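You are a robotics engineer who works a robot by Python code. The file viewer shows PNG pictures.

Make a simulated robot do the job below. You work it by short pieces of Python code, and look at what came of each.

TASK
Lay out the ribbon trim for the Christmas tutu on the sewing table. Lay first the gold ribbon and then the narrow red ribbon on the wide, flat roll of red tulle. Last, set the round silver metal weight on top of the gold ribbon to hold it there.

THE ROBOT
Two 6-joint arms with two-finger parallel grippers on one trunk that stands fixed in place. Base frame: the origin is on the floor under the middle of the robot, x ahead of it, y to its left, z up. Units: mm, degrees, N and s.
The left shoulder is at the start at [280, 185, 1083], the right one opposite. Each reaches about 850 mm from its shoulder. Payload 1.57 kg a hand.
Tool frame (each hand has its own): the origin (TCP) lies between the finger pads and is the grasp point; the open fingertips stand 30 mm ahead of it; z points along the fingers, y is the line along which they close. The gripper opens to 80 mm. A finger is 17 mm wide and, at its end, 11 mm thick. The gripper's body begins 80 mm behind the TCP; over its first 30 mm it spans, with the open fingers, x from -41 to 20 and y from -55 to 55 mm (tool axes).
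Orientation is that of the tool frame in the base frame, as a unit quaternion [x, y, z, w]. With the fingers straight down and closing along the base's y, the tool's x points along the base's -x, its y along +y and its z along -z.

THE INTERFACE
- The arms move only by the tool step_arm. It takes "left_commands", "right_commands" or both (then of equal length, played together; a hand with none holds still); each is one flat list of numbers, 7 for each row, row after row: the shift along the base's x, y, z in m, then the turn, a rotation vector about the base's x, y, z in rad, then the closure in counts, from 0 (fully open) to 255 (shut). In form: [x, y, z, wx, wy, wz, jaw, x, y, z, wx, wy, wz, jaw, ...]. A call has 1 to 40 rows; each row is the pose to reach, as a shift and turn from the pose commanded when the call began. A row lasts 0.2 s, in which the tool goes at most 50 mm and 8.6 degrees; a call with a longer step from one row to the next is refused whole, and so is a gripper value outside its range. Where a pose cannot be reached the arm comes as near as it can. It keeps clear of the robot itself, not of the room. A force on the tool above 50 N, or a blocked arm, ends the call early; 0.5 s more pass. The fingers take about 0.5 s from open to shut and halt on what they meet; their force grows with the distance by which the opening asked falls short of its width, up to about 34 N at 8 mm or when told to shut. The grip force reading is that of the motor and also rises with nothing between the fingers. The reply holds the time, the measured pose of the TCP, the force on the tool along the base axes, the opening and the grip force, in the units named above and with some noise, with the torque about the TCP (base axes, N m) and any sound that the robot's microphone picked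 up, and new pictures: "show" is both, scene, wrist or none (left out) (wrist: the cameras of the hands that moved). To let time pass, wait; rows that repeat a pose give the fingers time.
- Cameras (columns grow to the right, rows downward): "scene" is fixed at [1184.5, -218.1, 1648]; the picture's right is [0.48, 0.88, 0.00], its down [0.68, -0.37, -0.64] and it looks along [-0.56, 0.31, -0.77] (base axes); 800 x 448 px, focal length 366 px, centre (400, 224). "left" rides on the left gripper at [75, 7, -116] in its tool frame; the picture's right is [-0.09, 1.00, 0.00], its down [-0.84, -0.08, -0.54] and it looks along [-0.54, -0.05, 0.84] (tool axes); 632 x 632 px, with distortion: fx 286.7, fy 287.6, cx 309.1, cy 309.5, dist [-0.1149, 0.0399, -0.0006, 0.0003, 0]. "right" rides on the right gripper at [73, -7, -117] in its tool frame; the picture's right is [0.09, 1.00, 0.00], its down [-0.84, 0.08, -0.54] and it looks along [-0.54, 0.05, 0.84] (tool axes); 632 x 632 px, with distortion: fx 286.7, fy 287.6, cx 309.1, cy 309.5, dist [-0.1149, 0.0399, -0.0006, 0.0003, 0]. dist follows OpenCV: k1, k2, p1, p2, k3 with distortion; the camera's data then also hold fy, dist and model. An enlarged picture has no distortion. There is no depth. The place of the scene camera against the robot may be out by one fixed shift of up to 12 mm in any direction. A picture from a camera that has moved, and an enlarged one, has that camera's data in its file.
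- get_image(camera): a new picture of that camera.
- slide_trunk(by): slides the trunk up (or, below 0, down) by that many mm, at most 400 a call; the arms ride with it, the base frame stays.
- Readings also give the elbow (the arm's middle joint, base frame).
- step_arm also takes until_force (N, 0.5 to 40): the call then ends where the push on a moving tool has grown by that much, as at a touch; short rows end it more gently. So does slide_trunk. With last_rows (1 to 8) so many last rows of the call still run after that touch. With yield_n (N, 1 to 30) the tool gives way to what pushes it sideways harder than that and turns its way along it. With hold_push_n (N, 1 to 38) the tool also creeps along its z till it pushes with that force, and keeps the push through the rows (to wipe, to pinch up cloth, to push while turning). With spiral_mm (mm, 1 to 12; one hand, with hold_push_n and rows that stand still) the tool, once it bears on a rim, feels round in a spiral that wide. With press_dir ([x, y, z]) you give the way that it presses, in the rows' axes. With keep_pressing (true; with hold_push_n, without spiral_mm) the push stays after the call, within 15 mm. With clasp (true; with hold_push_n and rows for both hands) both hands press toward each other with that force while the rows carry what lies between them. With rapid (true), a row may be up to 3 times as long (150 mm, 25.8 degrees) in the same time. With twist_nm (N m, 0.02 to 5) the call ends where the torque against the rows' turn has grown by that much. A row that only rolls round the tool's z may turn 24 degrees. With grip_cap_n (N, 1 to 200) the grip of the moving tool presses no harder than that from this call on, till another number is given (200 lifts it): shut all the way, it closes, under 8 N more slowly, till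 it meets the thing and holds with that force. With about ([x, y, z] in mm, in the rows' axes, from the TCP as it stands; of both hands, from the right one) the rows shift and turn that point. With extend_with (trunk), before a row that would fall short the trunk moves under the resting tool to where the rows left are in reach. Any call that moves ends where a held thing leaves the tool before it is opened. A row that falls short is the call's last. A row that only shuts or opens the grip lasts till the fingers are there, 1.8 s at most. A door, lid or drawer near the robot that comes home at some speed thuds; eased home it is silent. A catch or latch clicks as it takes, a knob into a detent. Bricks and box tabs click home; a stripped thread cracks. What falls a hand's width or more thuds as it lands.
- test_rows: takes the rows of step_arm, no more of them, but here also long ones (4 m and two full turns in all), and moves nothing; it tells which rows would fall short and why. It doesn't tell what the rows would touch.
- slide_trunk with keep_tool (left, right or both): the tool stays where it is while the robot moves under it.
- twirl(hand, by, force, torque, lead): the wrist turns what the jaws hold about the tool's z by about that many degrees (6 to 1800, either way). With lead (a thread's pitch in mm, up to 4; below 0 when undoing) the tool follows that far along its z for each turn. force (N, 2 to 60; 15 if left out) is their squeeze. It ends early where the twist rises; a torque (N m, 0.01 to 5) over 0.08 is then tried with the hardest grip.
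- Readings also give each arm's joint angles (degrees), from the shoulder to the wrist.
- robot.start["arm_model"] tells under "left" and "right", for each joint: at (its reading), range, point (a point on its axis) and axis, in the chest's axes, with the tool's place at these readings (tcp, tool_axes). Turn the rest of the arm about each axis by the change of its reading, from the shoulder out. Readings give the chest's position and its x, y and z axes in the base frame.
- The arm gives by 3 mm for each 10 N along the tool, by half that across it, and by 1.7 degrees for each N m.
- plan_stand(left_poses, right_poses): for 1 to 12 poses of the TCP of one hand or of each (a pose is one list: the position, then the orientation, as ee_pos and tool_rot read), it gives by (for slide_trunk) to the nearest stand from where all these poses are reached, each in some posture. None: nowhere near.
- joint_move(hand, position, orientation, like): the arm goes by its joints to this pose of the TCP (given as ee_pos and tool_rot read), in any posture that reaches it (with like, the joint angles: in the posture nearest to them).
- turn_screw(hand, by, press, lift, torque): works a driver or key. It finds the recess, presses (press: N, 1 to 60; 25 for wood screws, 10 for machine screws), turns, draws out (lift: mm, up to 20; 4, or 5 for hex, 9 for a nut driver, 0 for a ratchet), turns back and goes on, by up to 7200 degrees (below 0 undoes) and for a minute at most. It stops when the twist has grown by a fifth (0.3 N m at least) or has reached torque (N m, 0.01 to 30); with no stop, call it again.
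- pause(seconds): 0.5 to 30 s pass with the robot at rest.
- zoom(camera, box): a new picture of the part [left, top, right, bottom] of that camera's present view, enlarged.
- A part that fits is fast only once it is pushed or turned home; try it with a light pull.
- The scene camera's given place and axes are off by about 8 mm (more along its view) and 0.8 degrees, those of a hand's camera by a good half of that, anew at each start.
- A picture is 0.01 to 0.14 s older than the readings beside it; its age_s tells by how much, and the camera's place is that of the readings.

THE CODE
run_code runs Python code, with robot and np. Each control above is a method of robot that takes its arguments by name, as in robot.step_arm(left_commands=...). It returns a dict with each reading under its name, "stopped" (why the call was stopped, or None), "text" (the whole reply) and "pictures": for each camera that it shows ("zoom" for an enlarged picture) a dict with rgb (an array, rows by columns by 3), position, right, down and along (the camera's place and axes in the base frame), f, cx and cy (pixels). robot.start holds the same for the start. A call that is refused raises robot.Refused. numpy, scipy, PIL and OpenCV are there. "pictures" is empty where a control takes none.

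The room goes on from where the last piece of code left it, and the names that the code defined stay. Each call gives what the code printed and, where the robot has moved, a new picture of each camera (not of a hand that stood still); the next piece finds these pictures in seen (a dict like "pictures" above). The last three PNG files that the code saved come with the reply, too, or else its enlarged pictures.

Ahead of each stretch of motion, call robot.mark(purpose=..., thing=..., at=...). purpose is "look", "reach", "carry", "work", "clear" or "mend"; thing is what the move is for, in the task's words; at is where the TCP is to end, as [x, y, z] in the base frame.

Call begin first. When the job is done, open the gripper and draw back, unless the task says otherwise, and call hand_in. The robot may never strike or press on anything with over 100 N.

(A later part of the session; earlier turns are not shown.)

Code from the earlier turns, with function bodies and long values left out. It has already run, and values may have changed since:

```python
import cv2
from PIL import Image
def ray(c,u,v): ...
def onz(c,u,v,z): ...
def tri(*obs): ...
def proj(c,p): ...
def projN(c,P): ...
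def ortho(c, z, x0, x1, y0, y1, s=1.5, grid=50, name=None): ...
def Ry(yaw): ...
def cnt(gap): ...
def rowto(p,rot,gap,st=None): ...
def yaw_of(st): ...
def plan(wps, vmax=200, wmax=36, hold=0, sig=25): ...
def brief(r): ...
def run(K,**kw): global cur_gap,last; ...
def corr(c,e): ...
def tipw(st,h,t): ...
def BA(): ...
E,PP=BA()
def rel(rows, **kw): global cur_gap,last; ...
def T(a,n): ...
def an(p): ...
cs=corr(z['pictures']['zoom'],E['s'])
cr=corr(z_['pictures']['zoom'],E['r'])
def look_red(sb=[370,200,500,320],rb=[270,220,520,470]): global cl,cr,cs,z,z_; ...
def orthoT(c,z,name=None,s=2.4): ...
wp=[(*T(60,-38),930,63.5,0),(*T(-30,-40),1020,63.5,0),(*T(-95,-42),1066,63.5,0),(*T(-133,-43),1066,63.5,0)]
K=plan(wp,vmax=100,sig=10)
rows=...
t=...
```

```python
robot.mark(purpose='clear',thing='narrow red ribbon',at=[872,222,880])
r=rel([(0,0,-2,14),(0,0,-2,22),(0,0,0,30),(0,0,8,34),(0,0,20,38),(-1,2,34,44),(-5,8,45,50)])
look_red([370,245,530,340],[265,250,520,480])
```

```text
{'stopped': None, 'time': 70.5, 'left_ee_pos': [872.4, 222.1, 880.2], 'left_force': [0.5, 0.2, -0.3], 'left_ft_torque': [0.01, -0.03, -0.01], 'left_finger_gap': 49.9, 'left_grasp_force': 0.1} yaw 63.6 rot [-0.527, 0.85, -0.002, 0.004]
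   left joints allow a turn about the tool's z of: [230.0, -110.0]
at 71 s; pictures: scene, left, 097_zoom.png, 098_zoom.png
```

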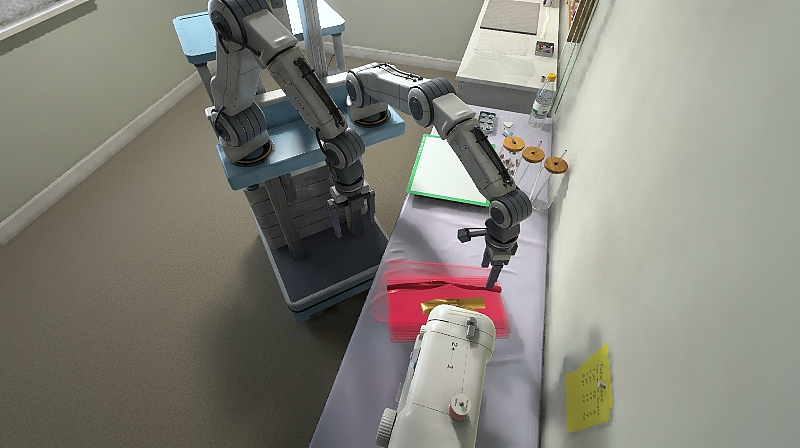

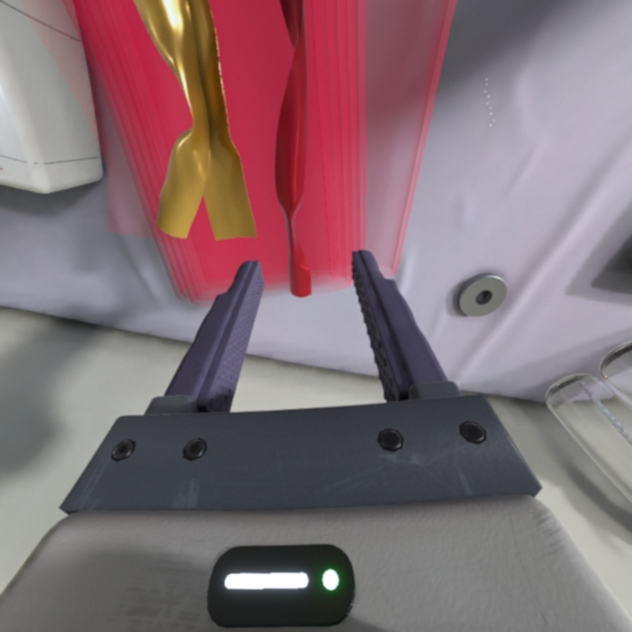

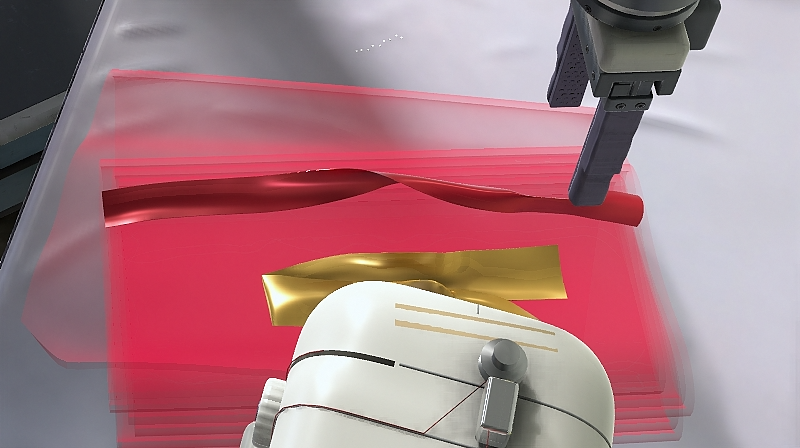

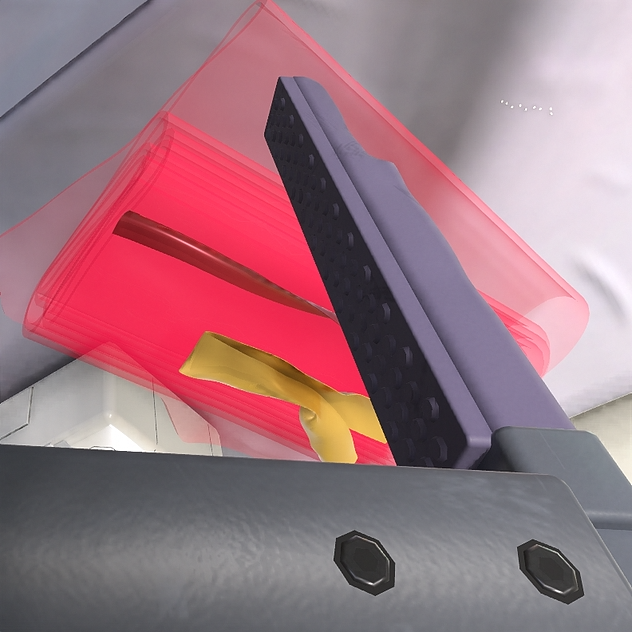

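```python
LH=seen['left']
orthoT(corr(LH,E['l']),803,'a.png')
robot.mark(purpose='reach',thing='round silver metal weight',at=[758,384,772])
r=run(plan([(790,340,872,28,68),(758,384,825,18.5,68),(758,384,792,18.5,68)],sig=18))
LI=robot.get_image(camera='left')['pictures']['left']
ortho(corr(LI,E['l']),749,690,830,320,450,5,grid=10,name='b.png')
zs3=robot.zoom(camera='scene',box=[410,275,500,325])['pictures']['zoom'];Image.fromarray(zs3['rgb']).save('c.png')
```

```text
{'stopped': None, 'time': 73.3, 'left_ee_pos': [756.2, 384.2, 791.1], 'left_force': [0.4, -0.2, 0.0], 'left_ft_torque': [-0.02, -0.02, 0.03], 'left_finger_gap': 68.5, 'left_grasp_force': 0.1} yaw 18.8 rot [-0.163, 0.987, -0.001, 0.0]
   left joints allow a turn about the tool's z of: [170.0, -170.0]
at 73 s; pictures: scene, left, a.png, b.png, c.png
```

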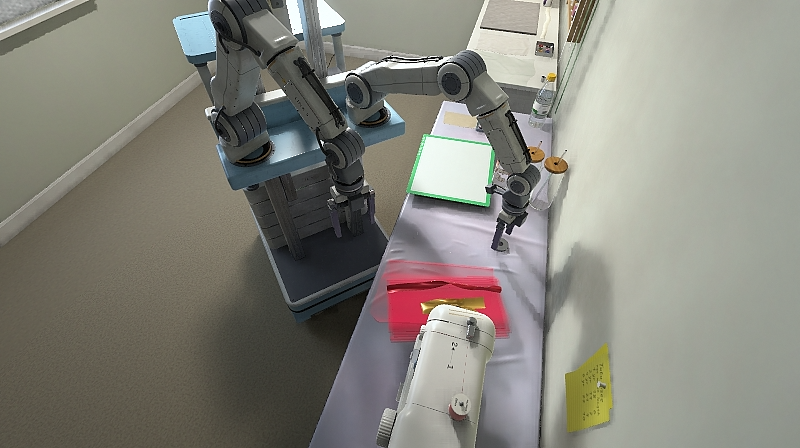

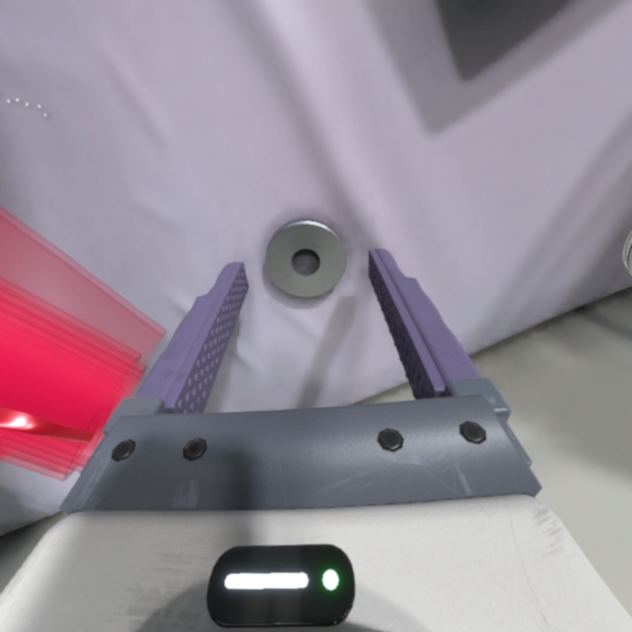

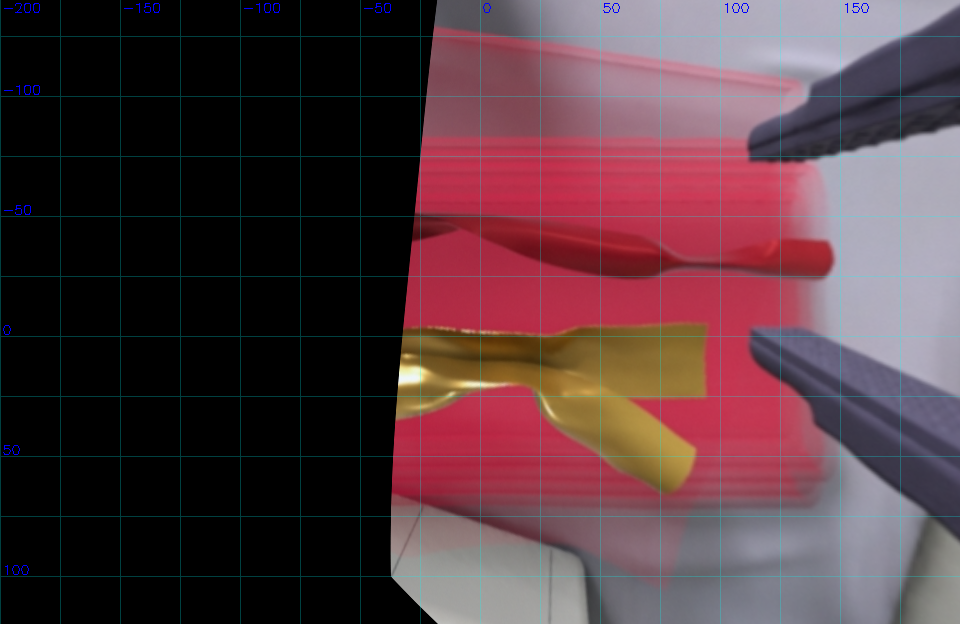

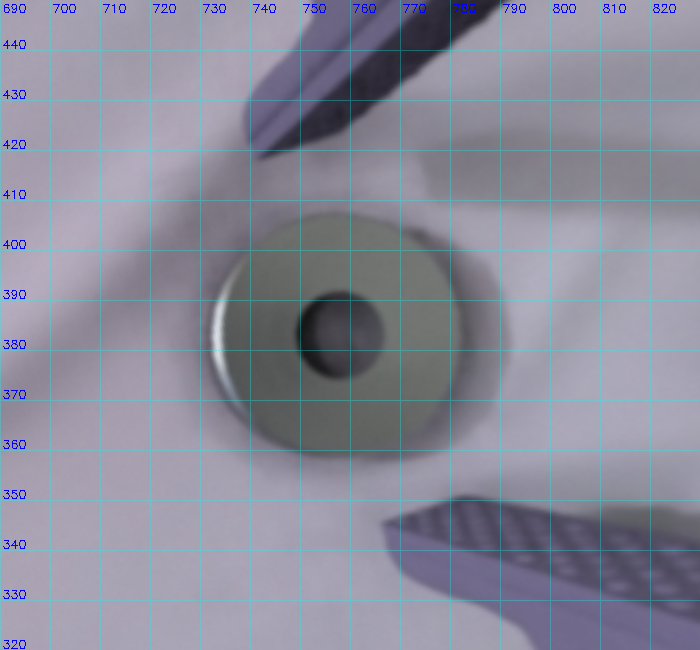

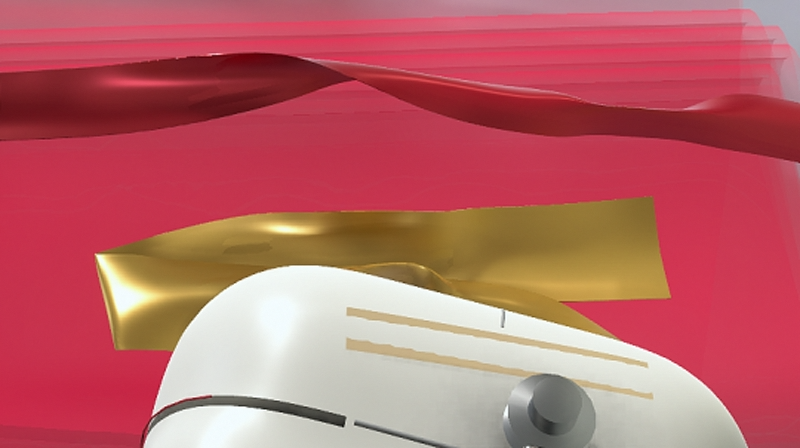

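```python
r=run([(757.7,383.2,zz,18.5,68) for zz in (786,781,777,774,772,771.5)],until_force=4)
r=rel([(0,0,0,0)]*3,grip_cap_n=22)
z=robot.zoom(camera='left',box=[210,180,410,380])
```

```text
{'stopped': None, 'time': 75.0, 'left_ee_pos': [759.5, 384.0, 770.5], 'left_force': [0.2, -0.9, 0.2], 'left_ft_torque': [0.0, -0.04, 0.0], 'left_finger_gap': 68.5, 'left_grasp_force': 0.0} yaw 18.3 rot [-0.159, 0.987, 0.004, -0.001]
   left joints allow a turn about the tool's z of: [170.0, -170.0]
{'stopped': None, 'time': 76.3, 'left_ee_pos': [759.7, 384.1, 770.8], 'left_force': [0.5, -0.4, 0.8], 'left_ft_torque': [-0.01, 0.01, 0.0], 'left_finger_gap': 48.5, 'left_grasp_force': 20.0} yaw 18.3 rot [-0.159, 0.987, 0.004, -0.001]
   left joints allow a turn about the tool's z of: [170.0, -170.0]
at 76 s; pictures: scene, left, 106_zoom.png
```

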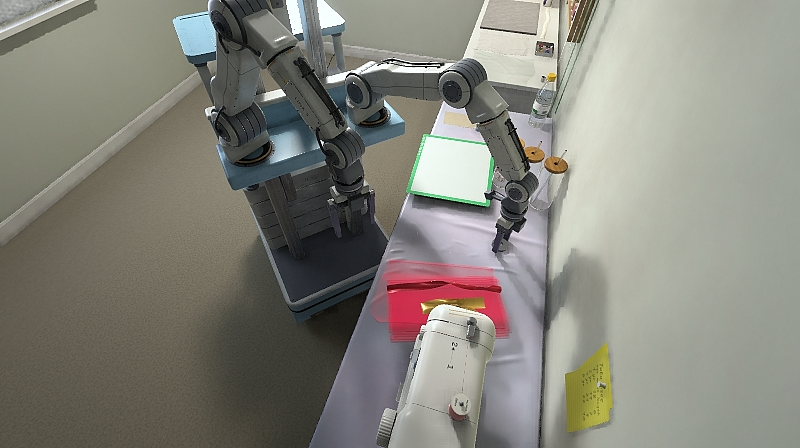

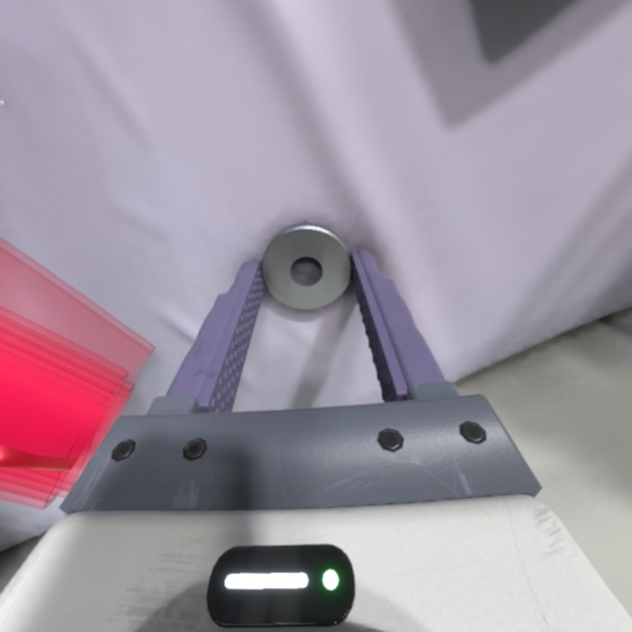

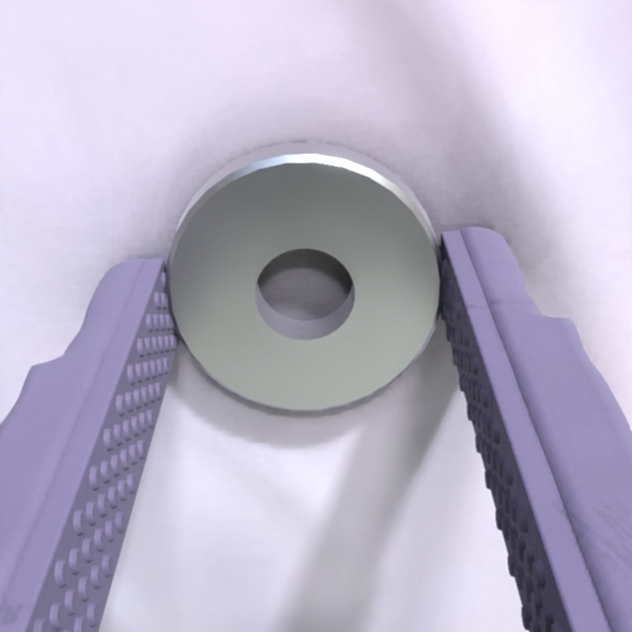

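```python
W=T(20,11)+[2,0.5]
robot.mark(purpose='carry',thing='round silver metal weight',at=[*W.round(),812])
r=run(plan([(762,380,882,18.5,0),(*W,885,18.5,0),(*W,865,18.5,0)],vmax=170,sig=20,hold=2))
look_red([400,250,520,335],[320,300,470,450])
LJ=robot.get_image(camera='left')['pictures']['left']
```

```text
{'stopped': None, 'time': 79.8, 'left_ee_pos': [886.4, 124.6, 865.3], 'left_force': [0.3, -0.4, -0.7], 'left_ft_torque': [-0.02, 0.02, -0.01], 'left_finger_gap': 48.5, 'left_grasp_force': 20.6} yaw 18.5 rot [-0.161, 0.987, -0.003, -0.001]
   left joints allow a turn about the tool's z of: [190.0, -140.0]
at 80 s; pictures: scene, left, 109_zoom.png, 110_zoom.png
```

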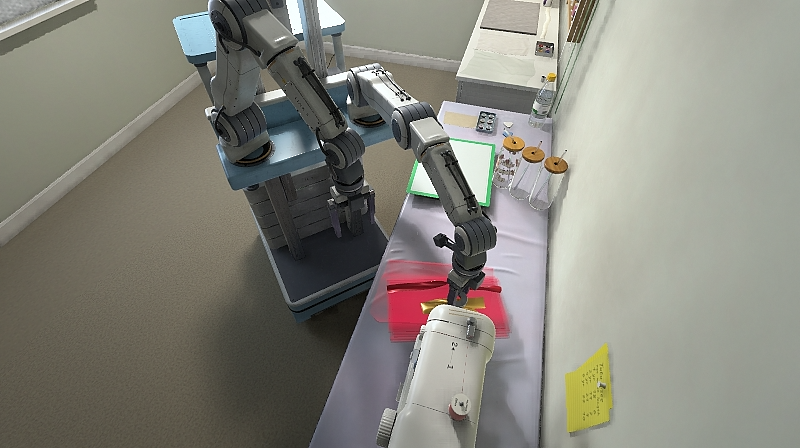

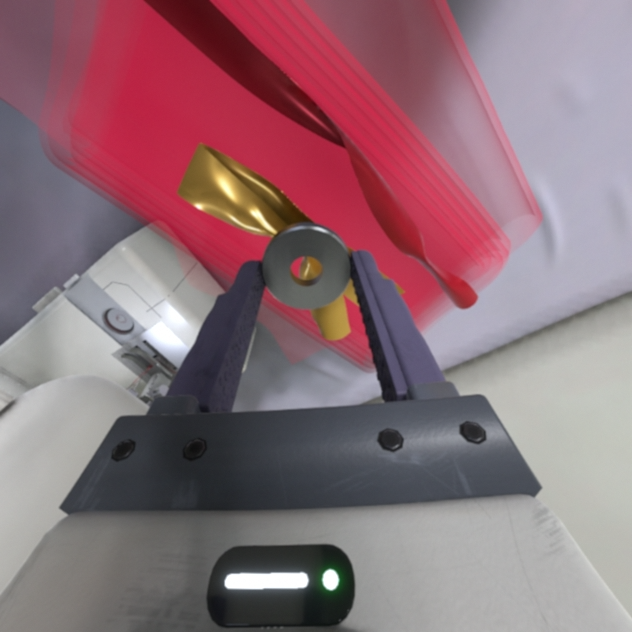

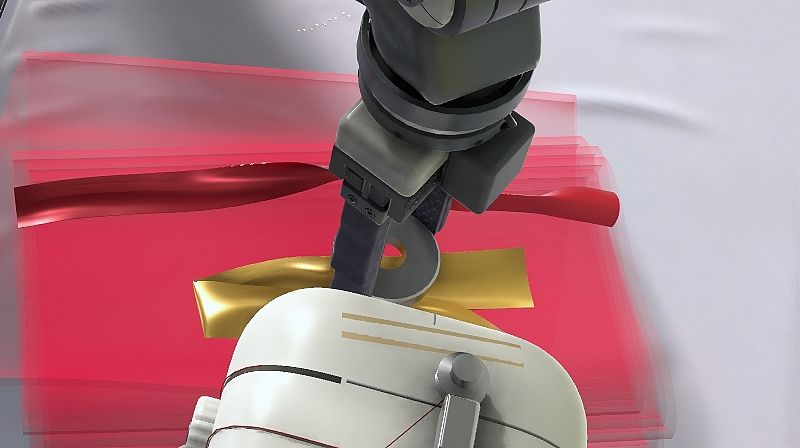

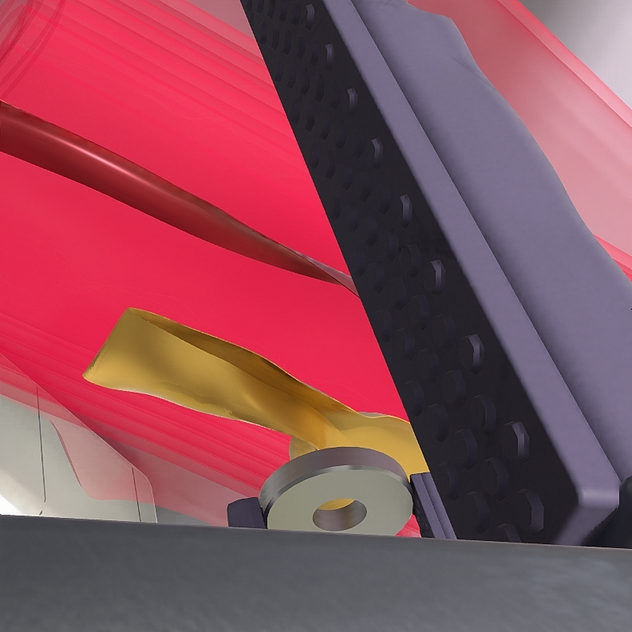

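```python
K=[(*W,zz,18.5,0) for zz in list(np.arange(860,814,-5.0))+[813,813,813]]
r=run(K,until_force=2.5)
look_red([385,250,525,340],[300,280,470,450])
```

```text
{'stopped': None, 'time': 82.6, 'left_ee_pos': [884.7, 127.8, 814.2], 'left_force': [0.1, -1.0, -0.3], 'left_ft_torque': [0.03, -0.01, -0.02], 'left_finger_gap': 48.5, 'left_grasp_force': 20.1} yaw 18.4 rot [-0.16, 0.987, 0.0, 0.002]
   left joints allow a turn about the tool's z of: [190.0, -140.0]
at 83 s; pictures: scene, left, 114_zoom.png, 115_zoom.png
```

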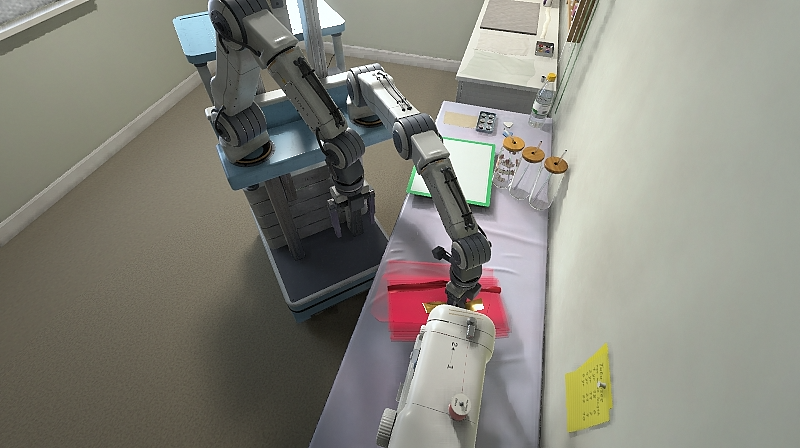

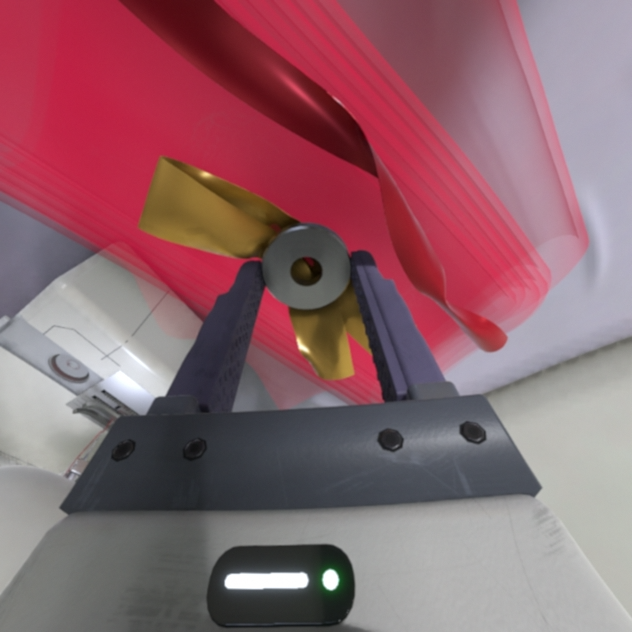

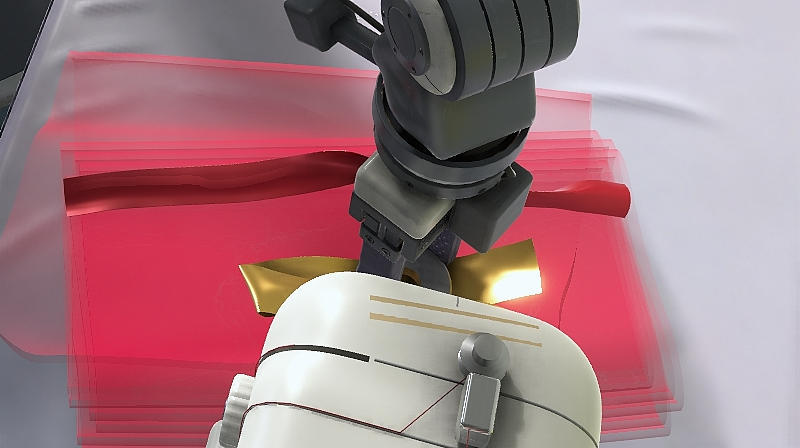

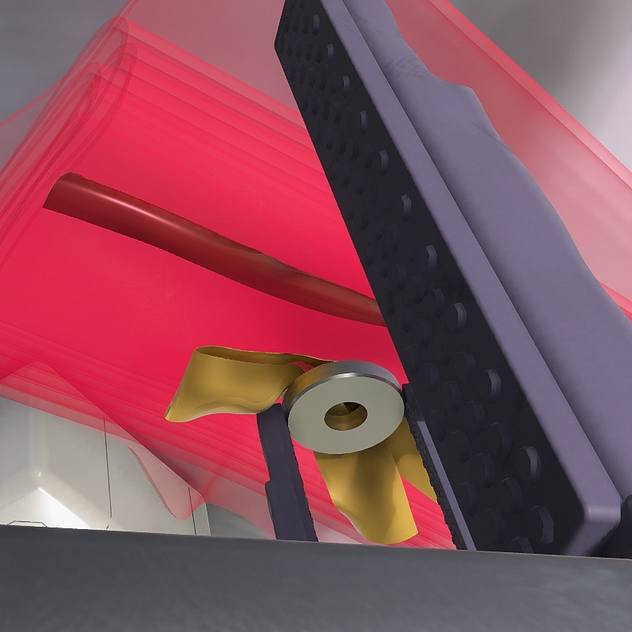

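```python
r=rel([(0,0,-3,0),(0,0,-6,0),(0,0,-6,0),(0,0,-6,0)])
robot.mark(purpose='clear',thing='round silver metal weight',at=[700,250,950])
r=rel([(0,0,0,53),(0,0,0,58),(0,0,2,61),(0,0,8,62),(0,0,18,62),(0,0,32,62),(0,0,50,66),(-2,1,66,72),(-6,4,76,80)])
look_red([385,250,525,340],[300,280,470,450])
zl=robot.zoom(camera='left',box=[150,90,490,350])
```

```text
{'stopped': None, 'time': 83.8, 'left_ee_pos': [882.7, 127.9, 808.2], 'left_force': [0.2, -0.7, -0.8], 'left_ft_torque': [0.0, 0.0, -0.03], 'left_finger_gap': 48.5, 'left_grasp_force': 20.0} yaw 18.4 rot [-0.16, 0.987, 0.0, 0.002]
   left joints allow a turn about the tool's z of: [190.0, -140.0]
{'stopped': None, 'time': 91.5, 'left_ee_pos': [879.1, 133.1, 883.9], 'left_force': [-0.6, -0.1, -0.4], 'left_ft_torque': [0.01, -0.04, -0.03], 'left_finger_gap': 79.6, 'left_grasp_force': 0.1} yaw 18.4 rot [-0.16, 0.987, 0.0, 0.002]
   left joints allow a turn about the tool's z of: [190.0, -140.0]
at 92 s; pictures: scene, left, 119_zoom.png, 120_zoom.png, 121_zoom.png
```

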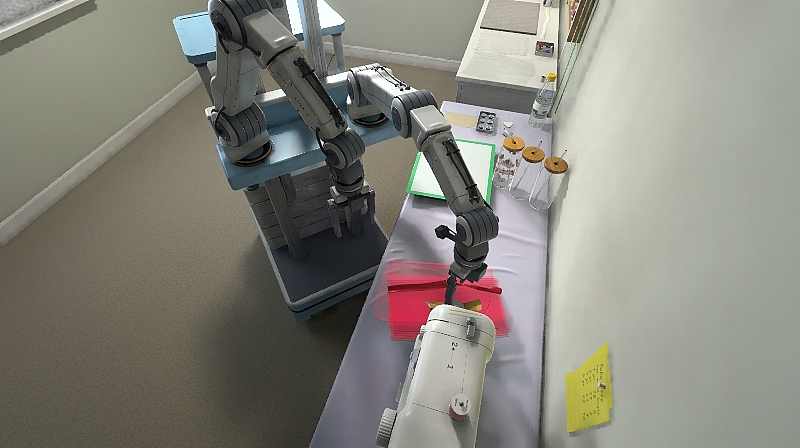

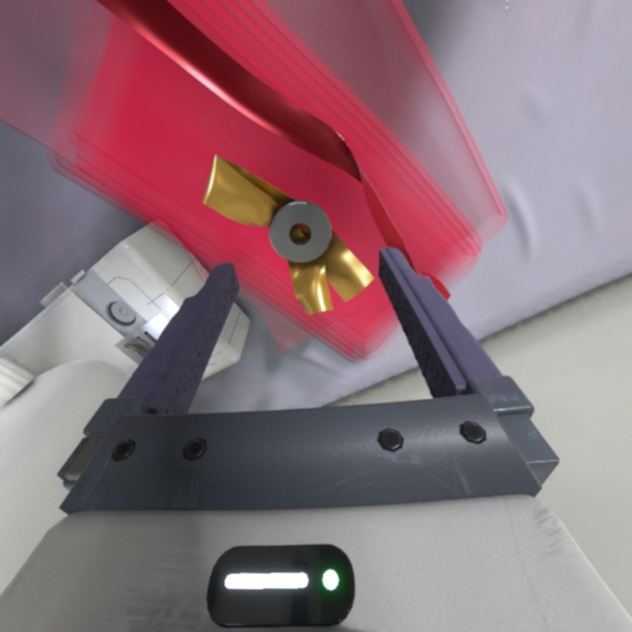

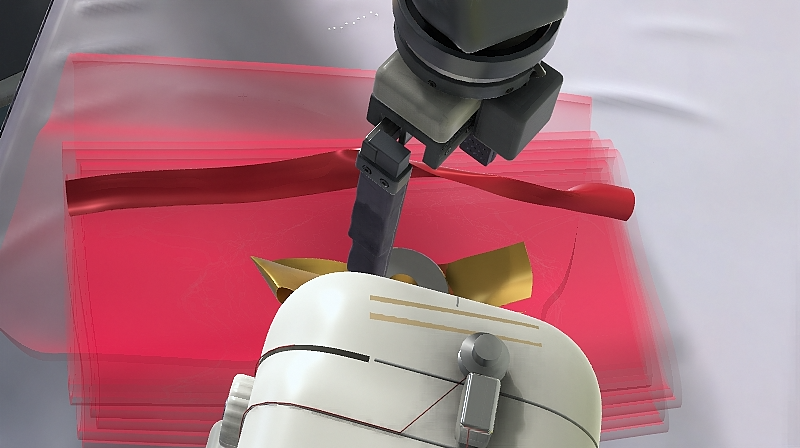

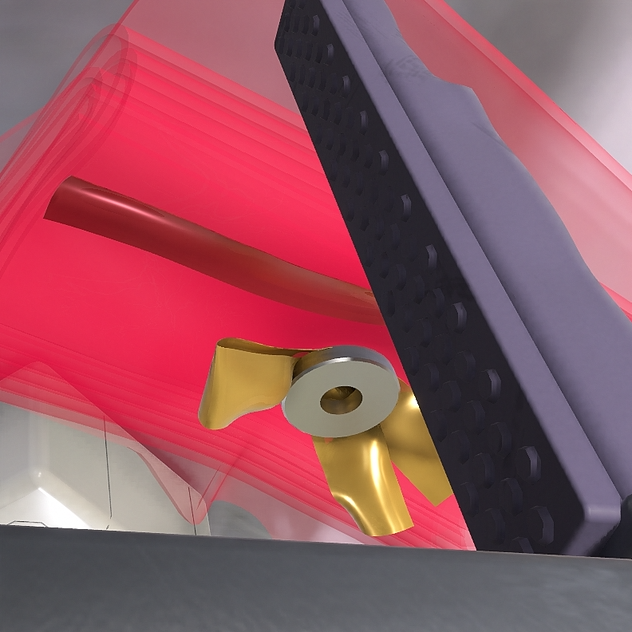

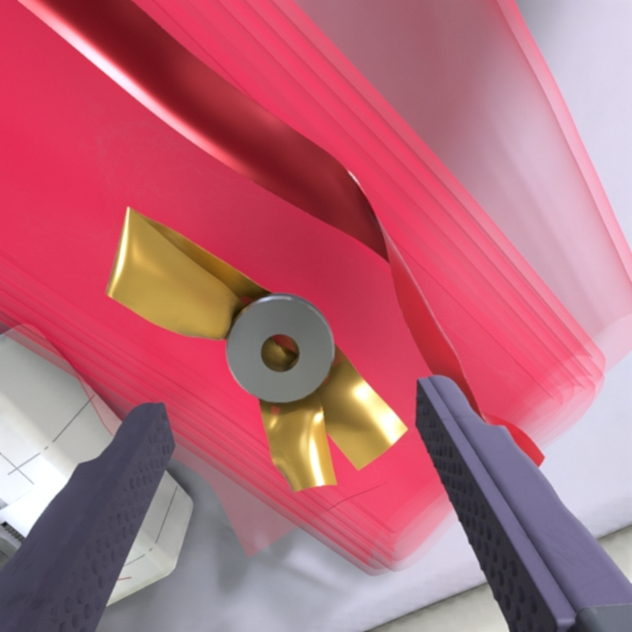

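```python
print(tri((cr,341,400),(corr(zl['pictures']['zoom'],E['l']),280,353)))
robot.mark(purpose='clear',thing='round silver metal weight',at=[780,190,970])
r=run(plan([(780,190,970,18.5,80)],vmax=160))
look_red([368,250,528,345],[255,215,520,480])
zl=robot.zoom(camera='left',box=[40,170,340,430])
```

```text
(array([884.1, 128.7, 781.5]), [1.1, 1.1])
{'stopped': None, 'time': 93.4, 'left_ee_pos': [779.8, 188.5, 970.8], 'left_force': [0.5, 0.5, -0.3], 'left_ft_torque': [-0.02, 0.0, 0.01], 'left_finger_gap': 79.6, 'left_grasp_force': 0.1} yaw 18.4 rot [-0.16, 0.987, 0.003, -0.001]
   left joints allow a turn about the tool's z of: [190.0, -150.0]
at 93 s; pictures: scene, left, 124_zoom.png, 125_zoom.png, 126_zoom.png
```

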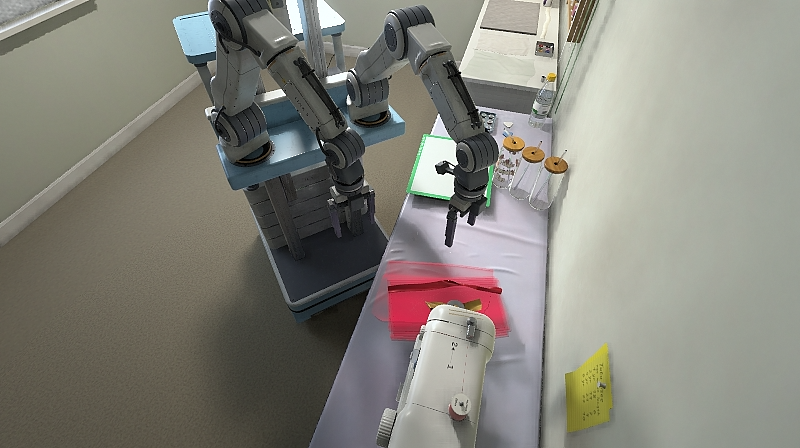

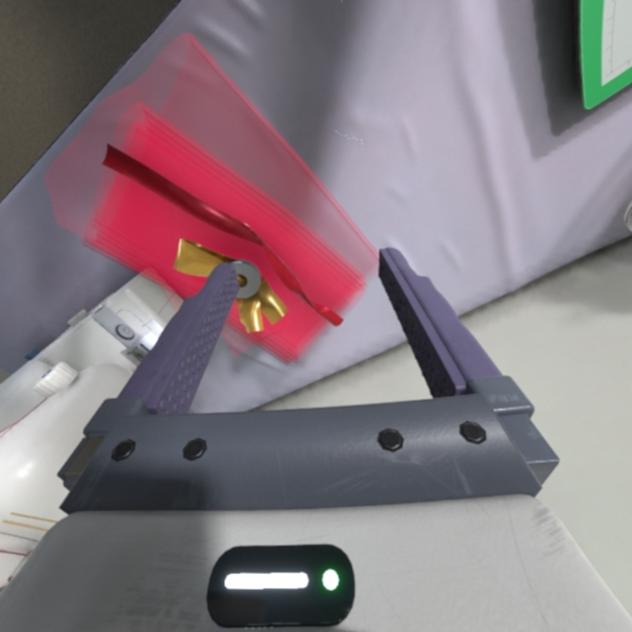

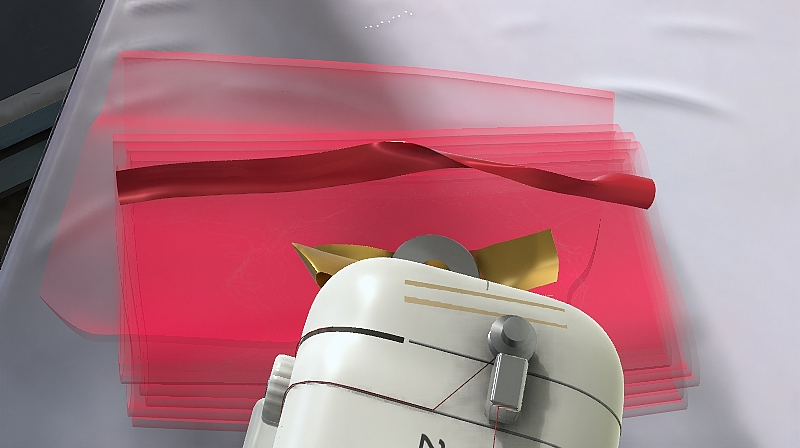

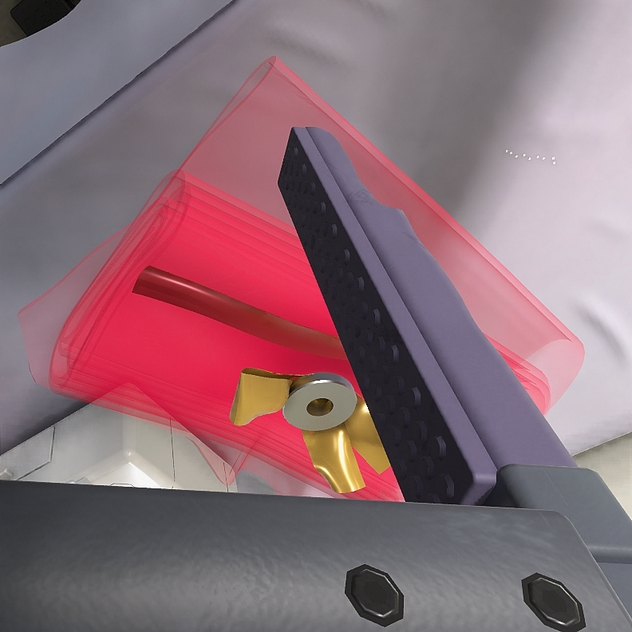

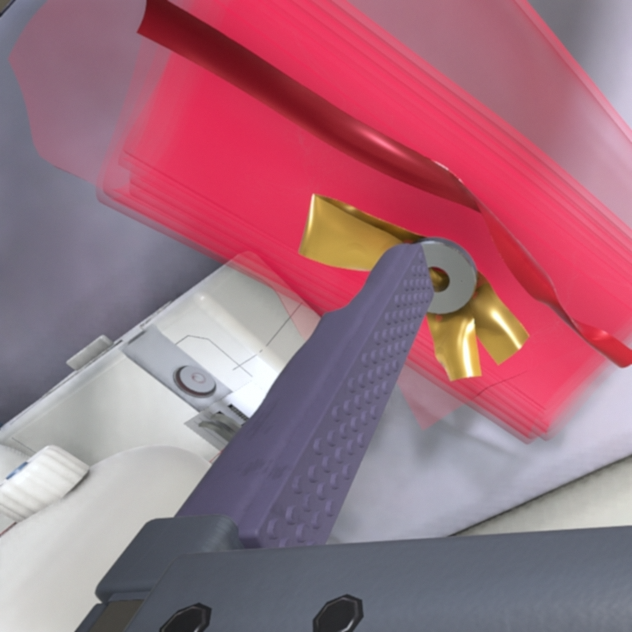

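```python
a0=zl['pictures']['zoom']['rgb'].astype(float);s0_=z['pictures']['zoom']['rgb'].astype(float)
cl=corr(zl['pictures']['zoom'],E['l'])
for nm,o in [('red near',((cs,116,171),(cr,147,266))),('red far',((cs,654,194),(cl,629,361))),('red mid',((cs,396,142),(cl,455,174))),('gold fold',((cs,292,243),(cr,242,368),(cl,314,194))),('gold leg',((cs,552,229),(cl,529,337))),('gold leg2',((cr,342,492),(cl,450,380)))]:
    t=tri(*o);print(nm,t,an(t[0]))
r=robot.pause(seconds=3)
zl2=robot.zoom(camera='left',box=[40,170,340,430]);z2_=robot.zoom(camera='scene',box=[368,250,528,345])
for x,y in((a0,zl2),(s0_,z2_)):
    d=np.abs(cv2.GaussianBlur(x-y['pictures']['zoom']['rgb'],(5,5),0)).max(-1);print((d>30).sum())
```

```text
red near (array([756.5,  -4.2, 809.2]), [0.7, 0.7]) [-153.3  -44.8  809.2]
red far (array([906.2, 256.9, 797.7]), [0.5, 0.5]) [147.2 -27.3 797.7]
red mid (array([810.7, 139.6, 806.6]), [5.5, 5.5]) [-4.000e-01 -6.050e+01  8.066e+02]
gold fold (array([836.6,  62.2, 799.2]), [0.4, 0.9, 0.9]) [-58.1  -2.8 799.2]
gold leg (array([898.7, 190.5, 803.7]), [0.2, 0.2]) [ 84.4  -4.4 803.7]
gold leg2 (array([935.4, 148.2, 811.4]), [1.1, 1.1]) [ 62.9  47.3 811.4]
3100
0
at 96 s; pictures: scene, 129_zoom.png, 130_zoom.png
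```

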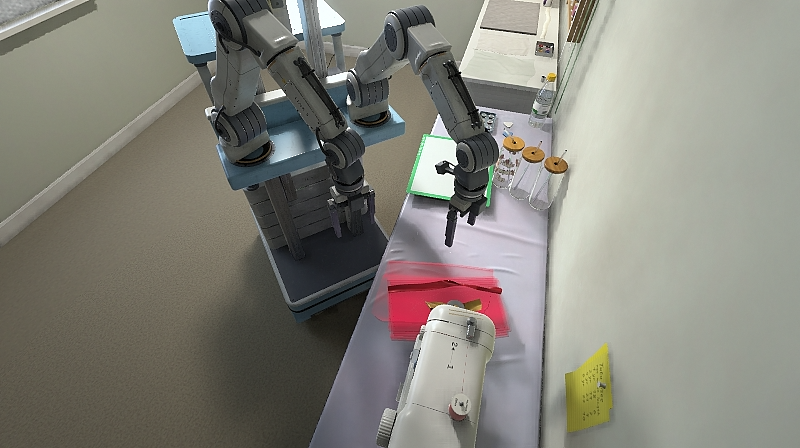

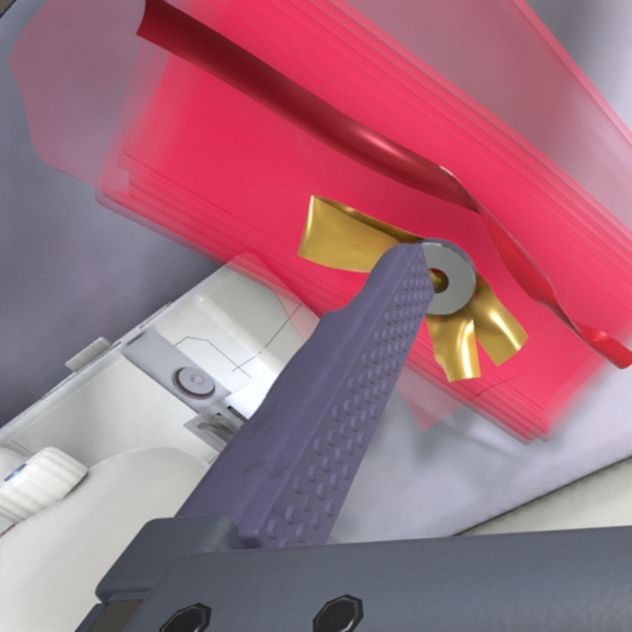

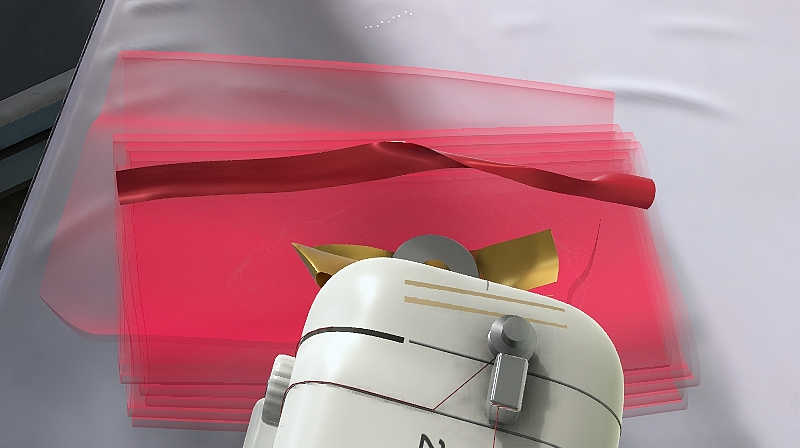

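Request:
hand_in()

```text
Handed in.
```

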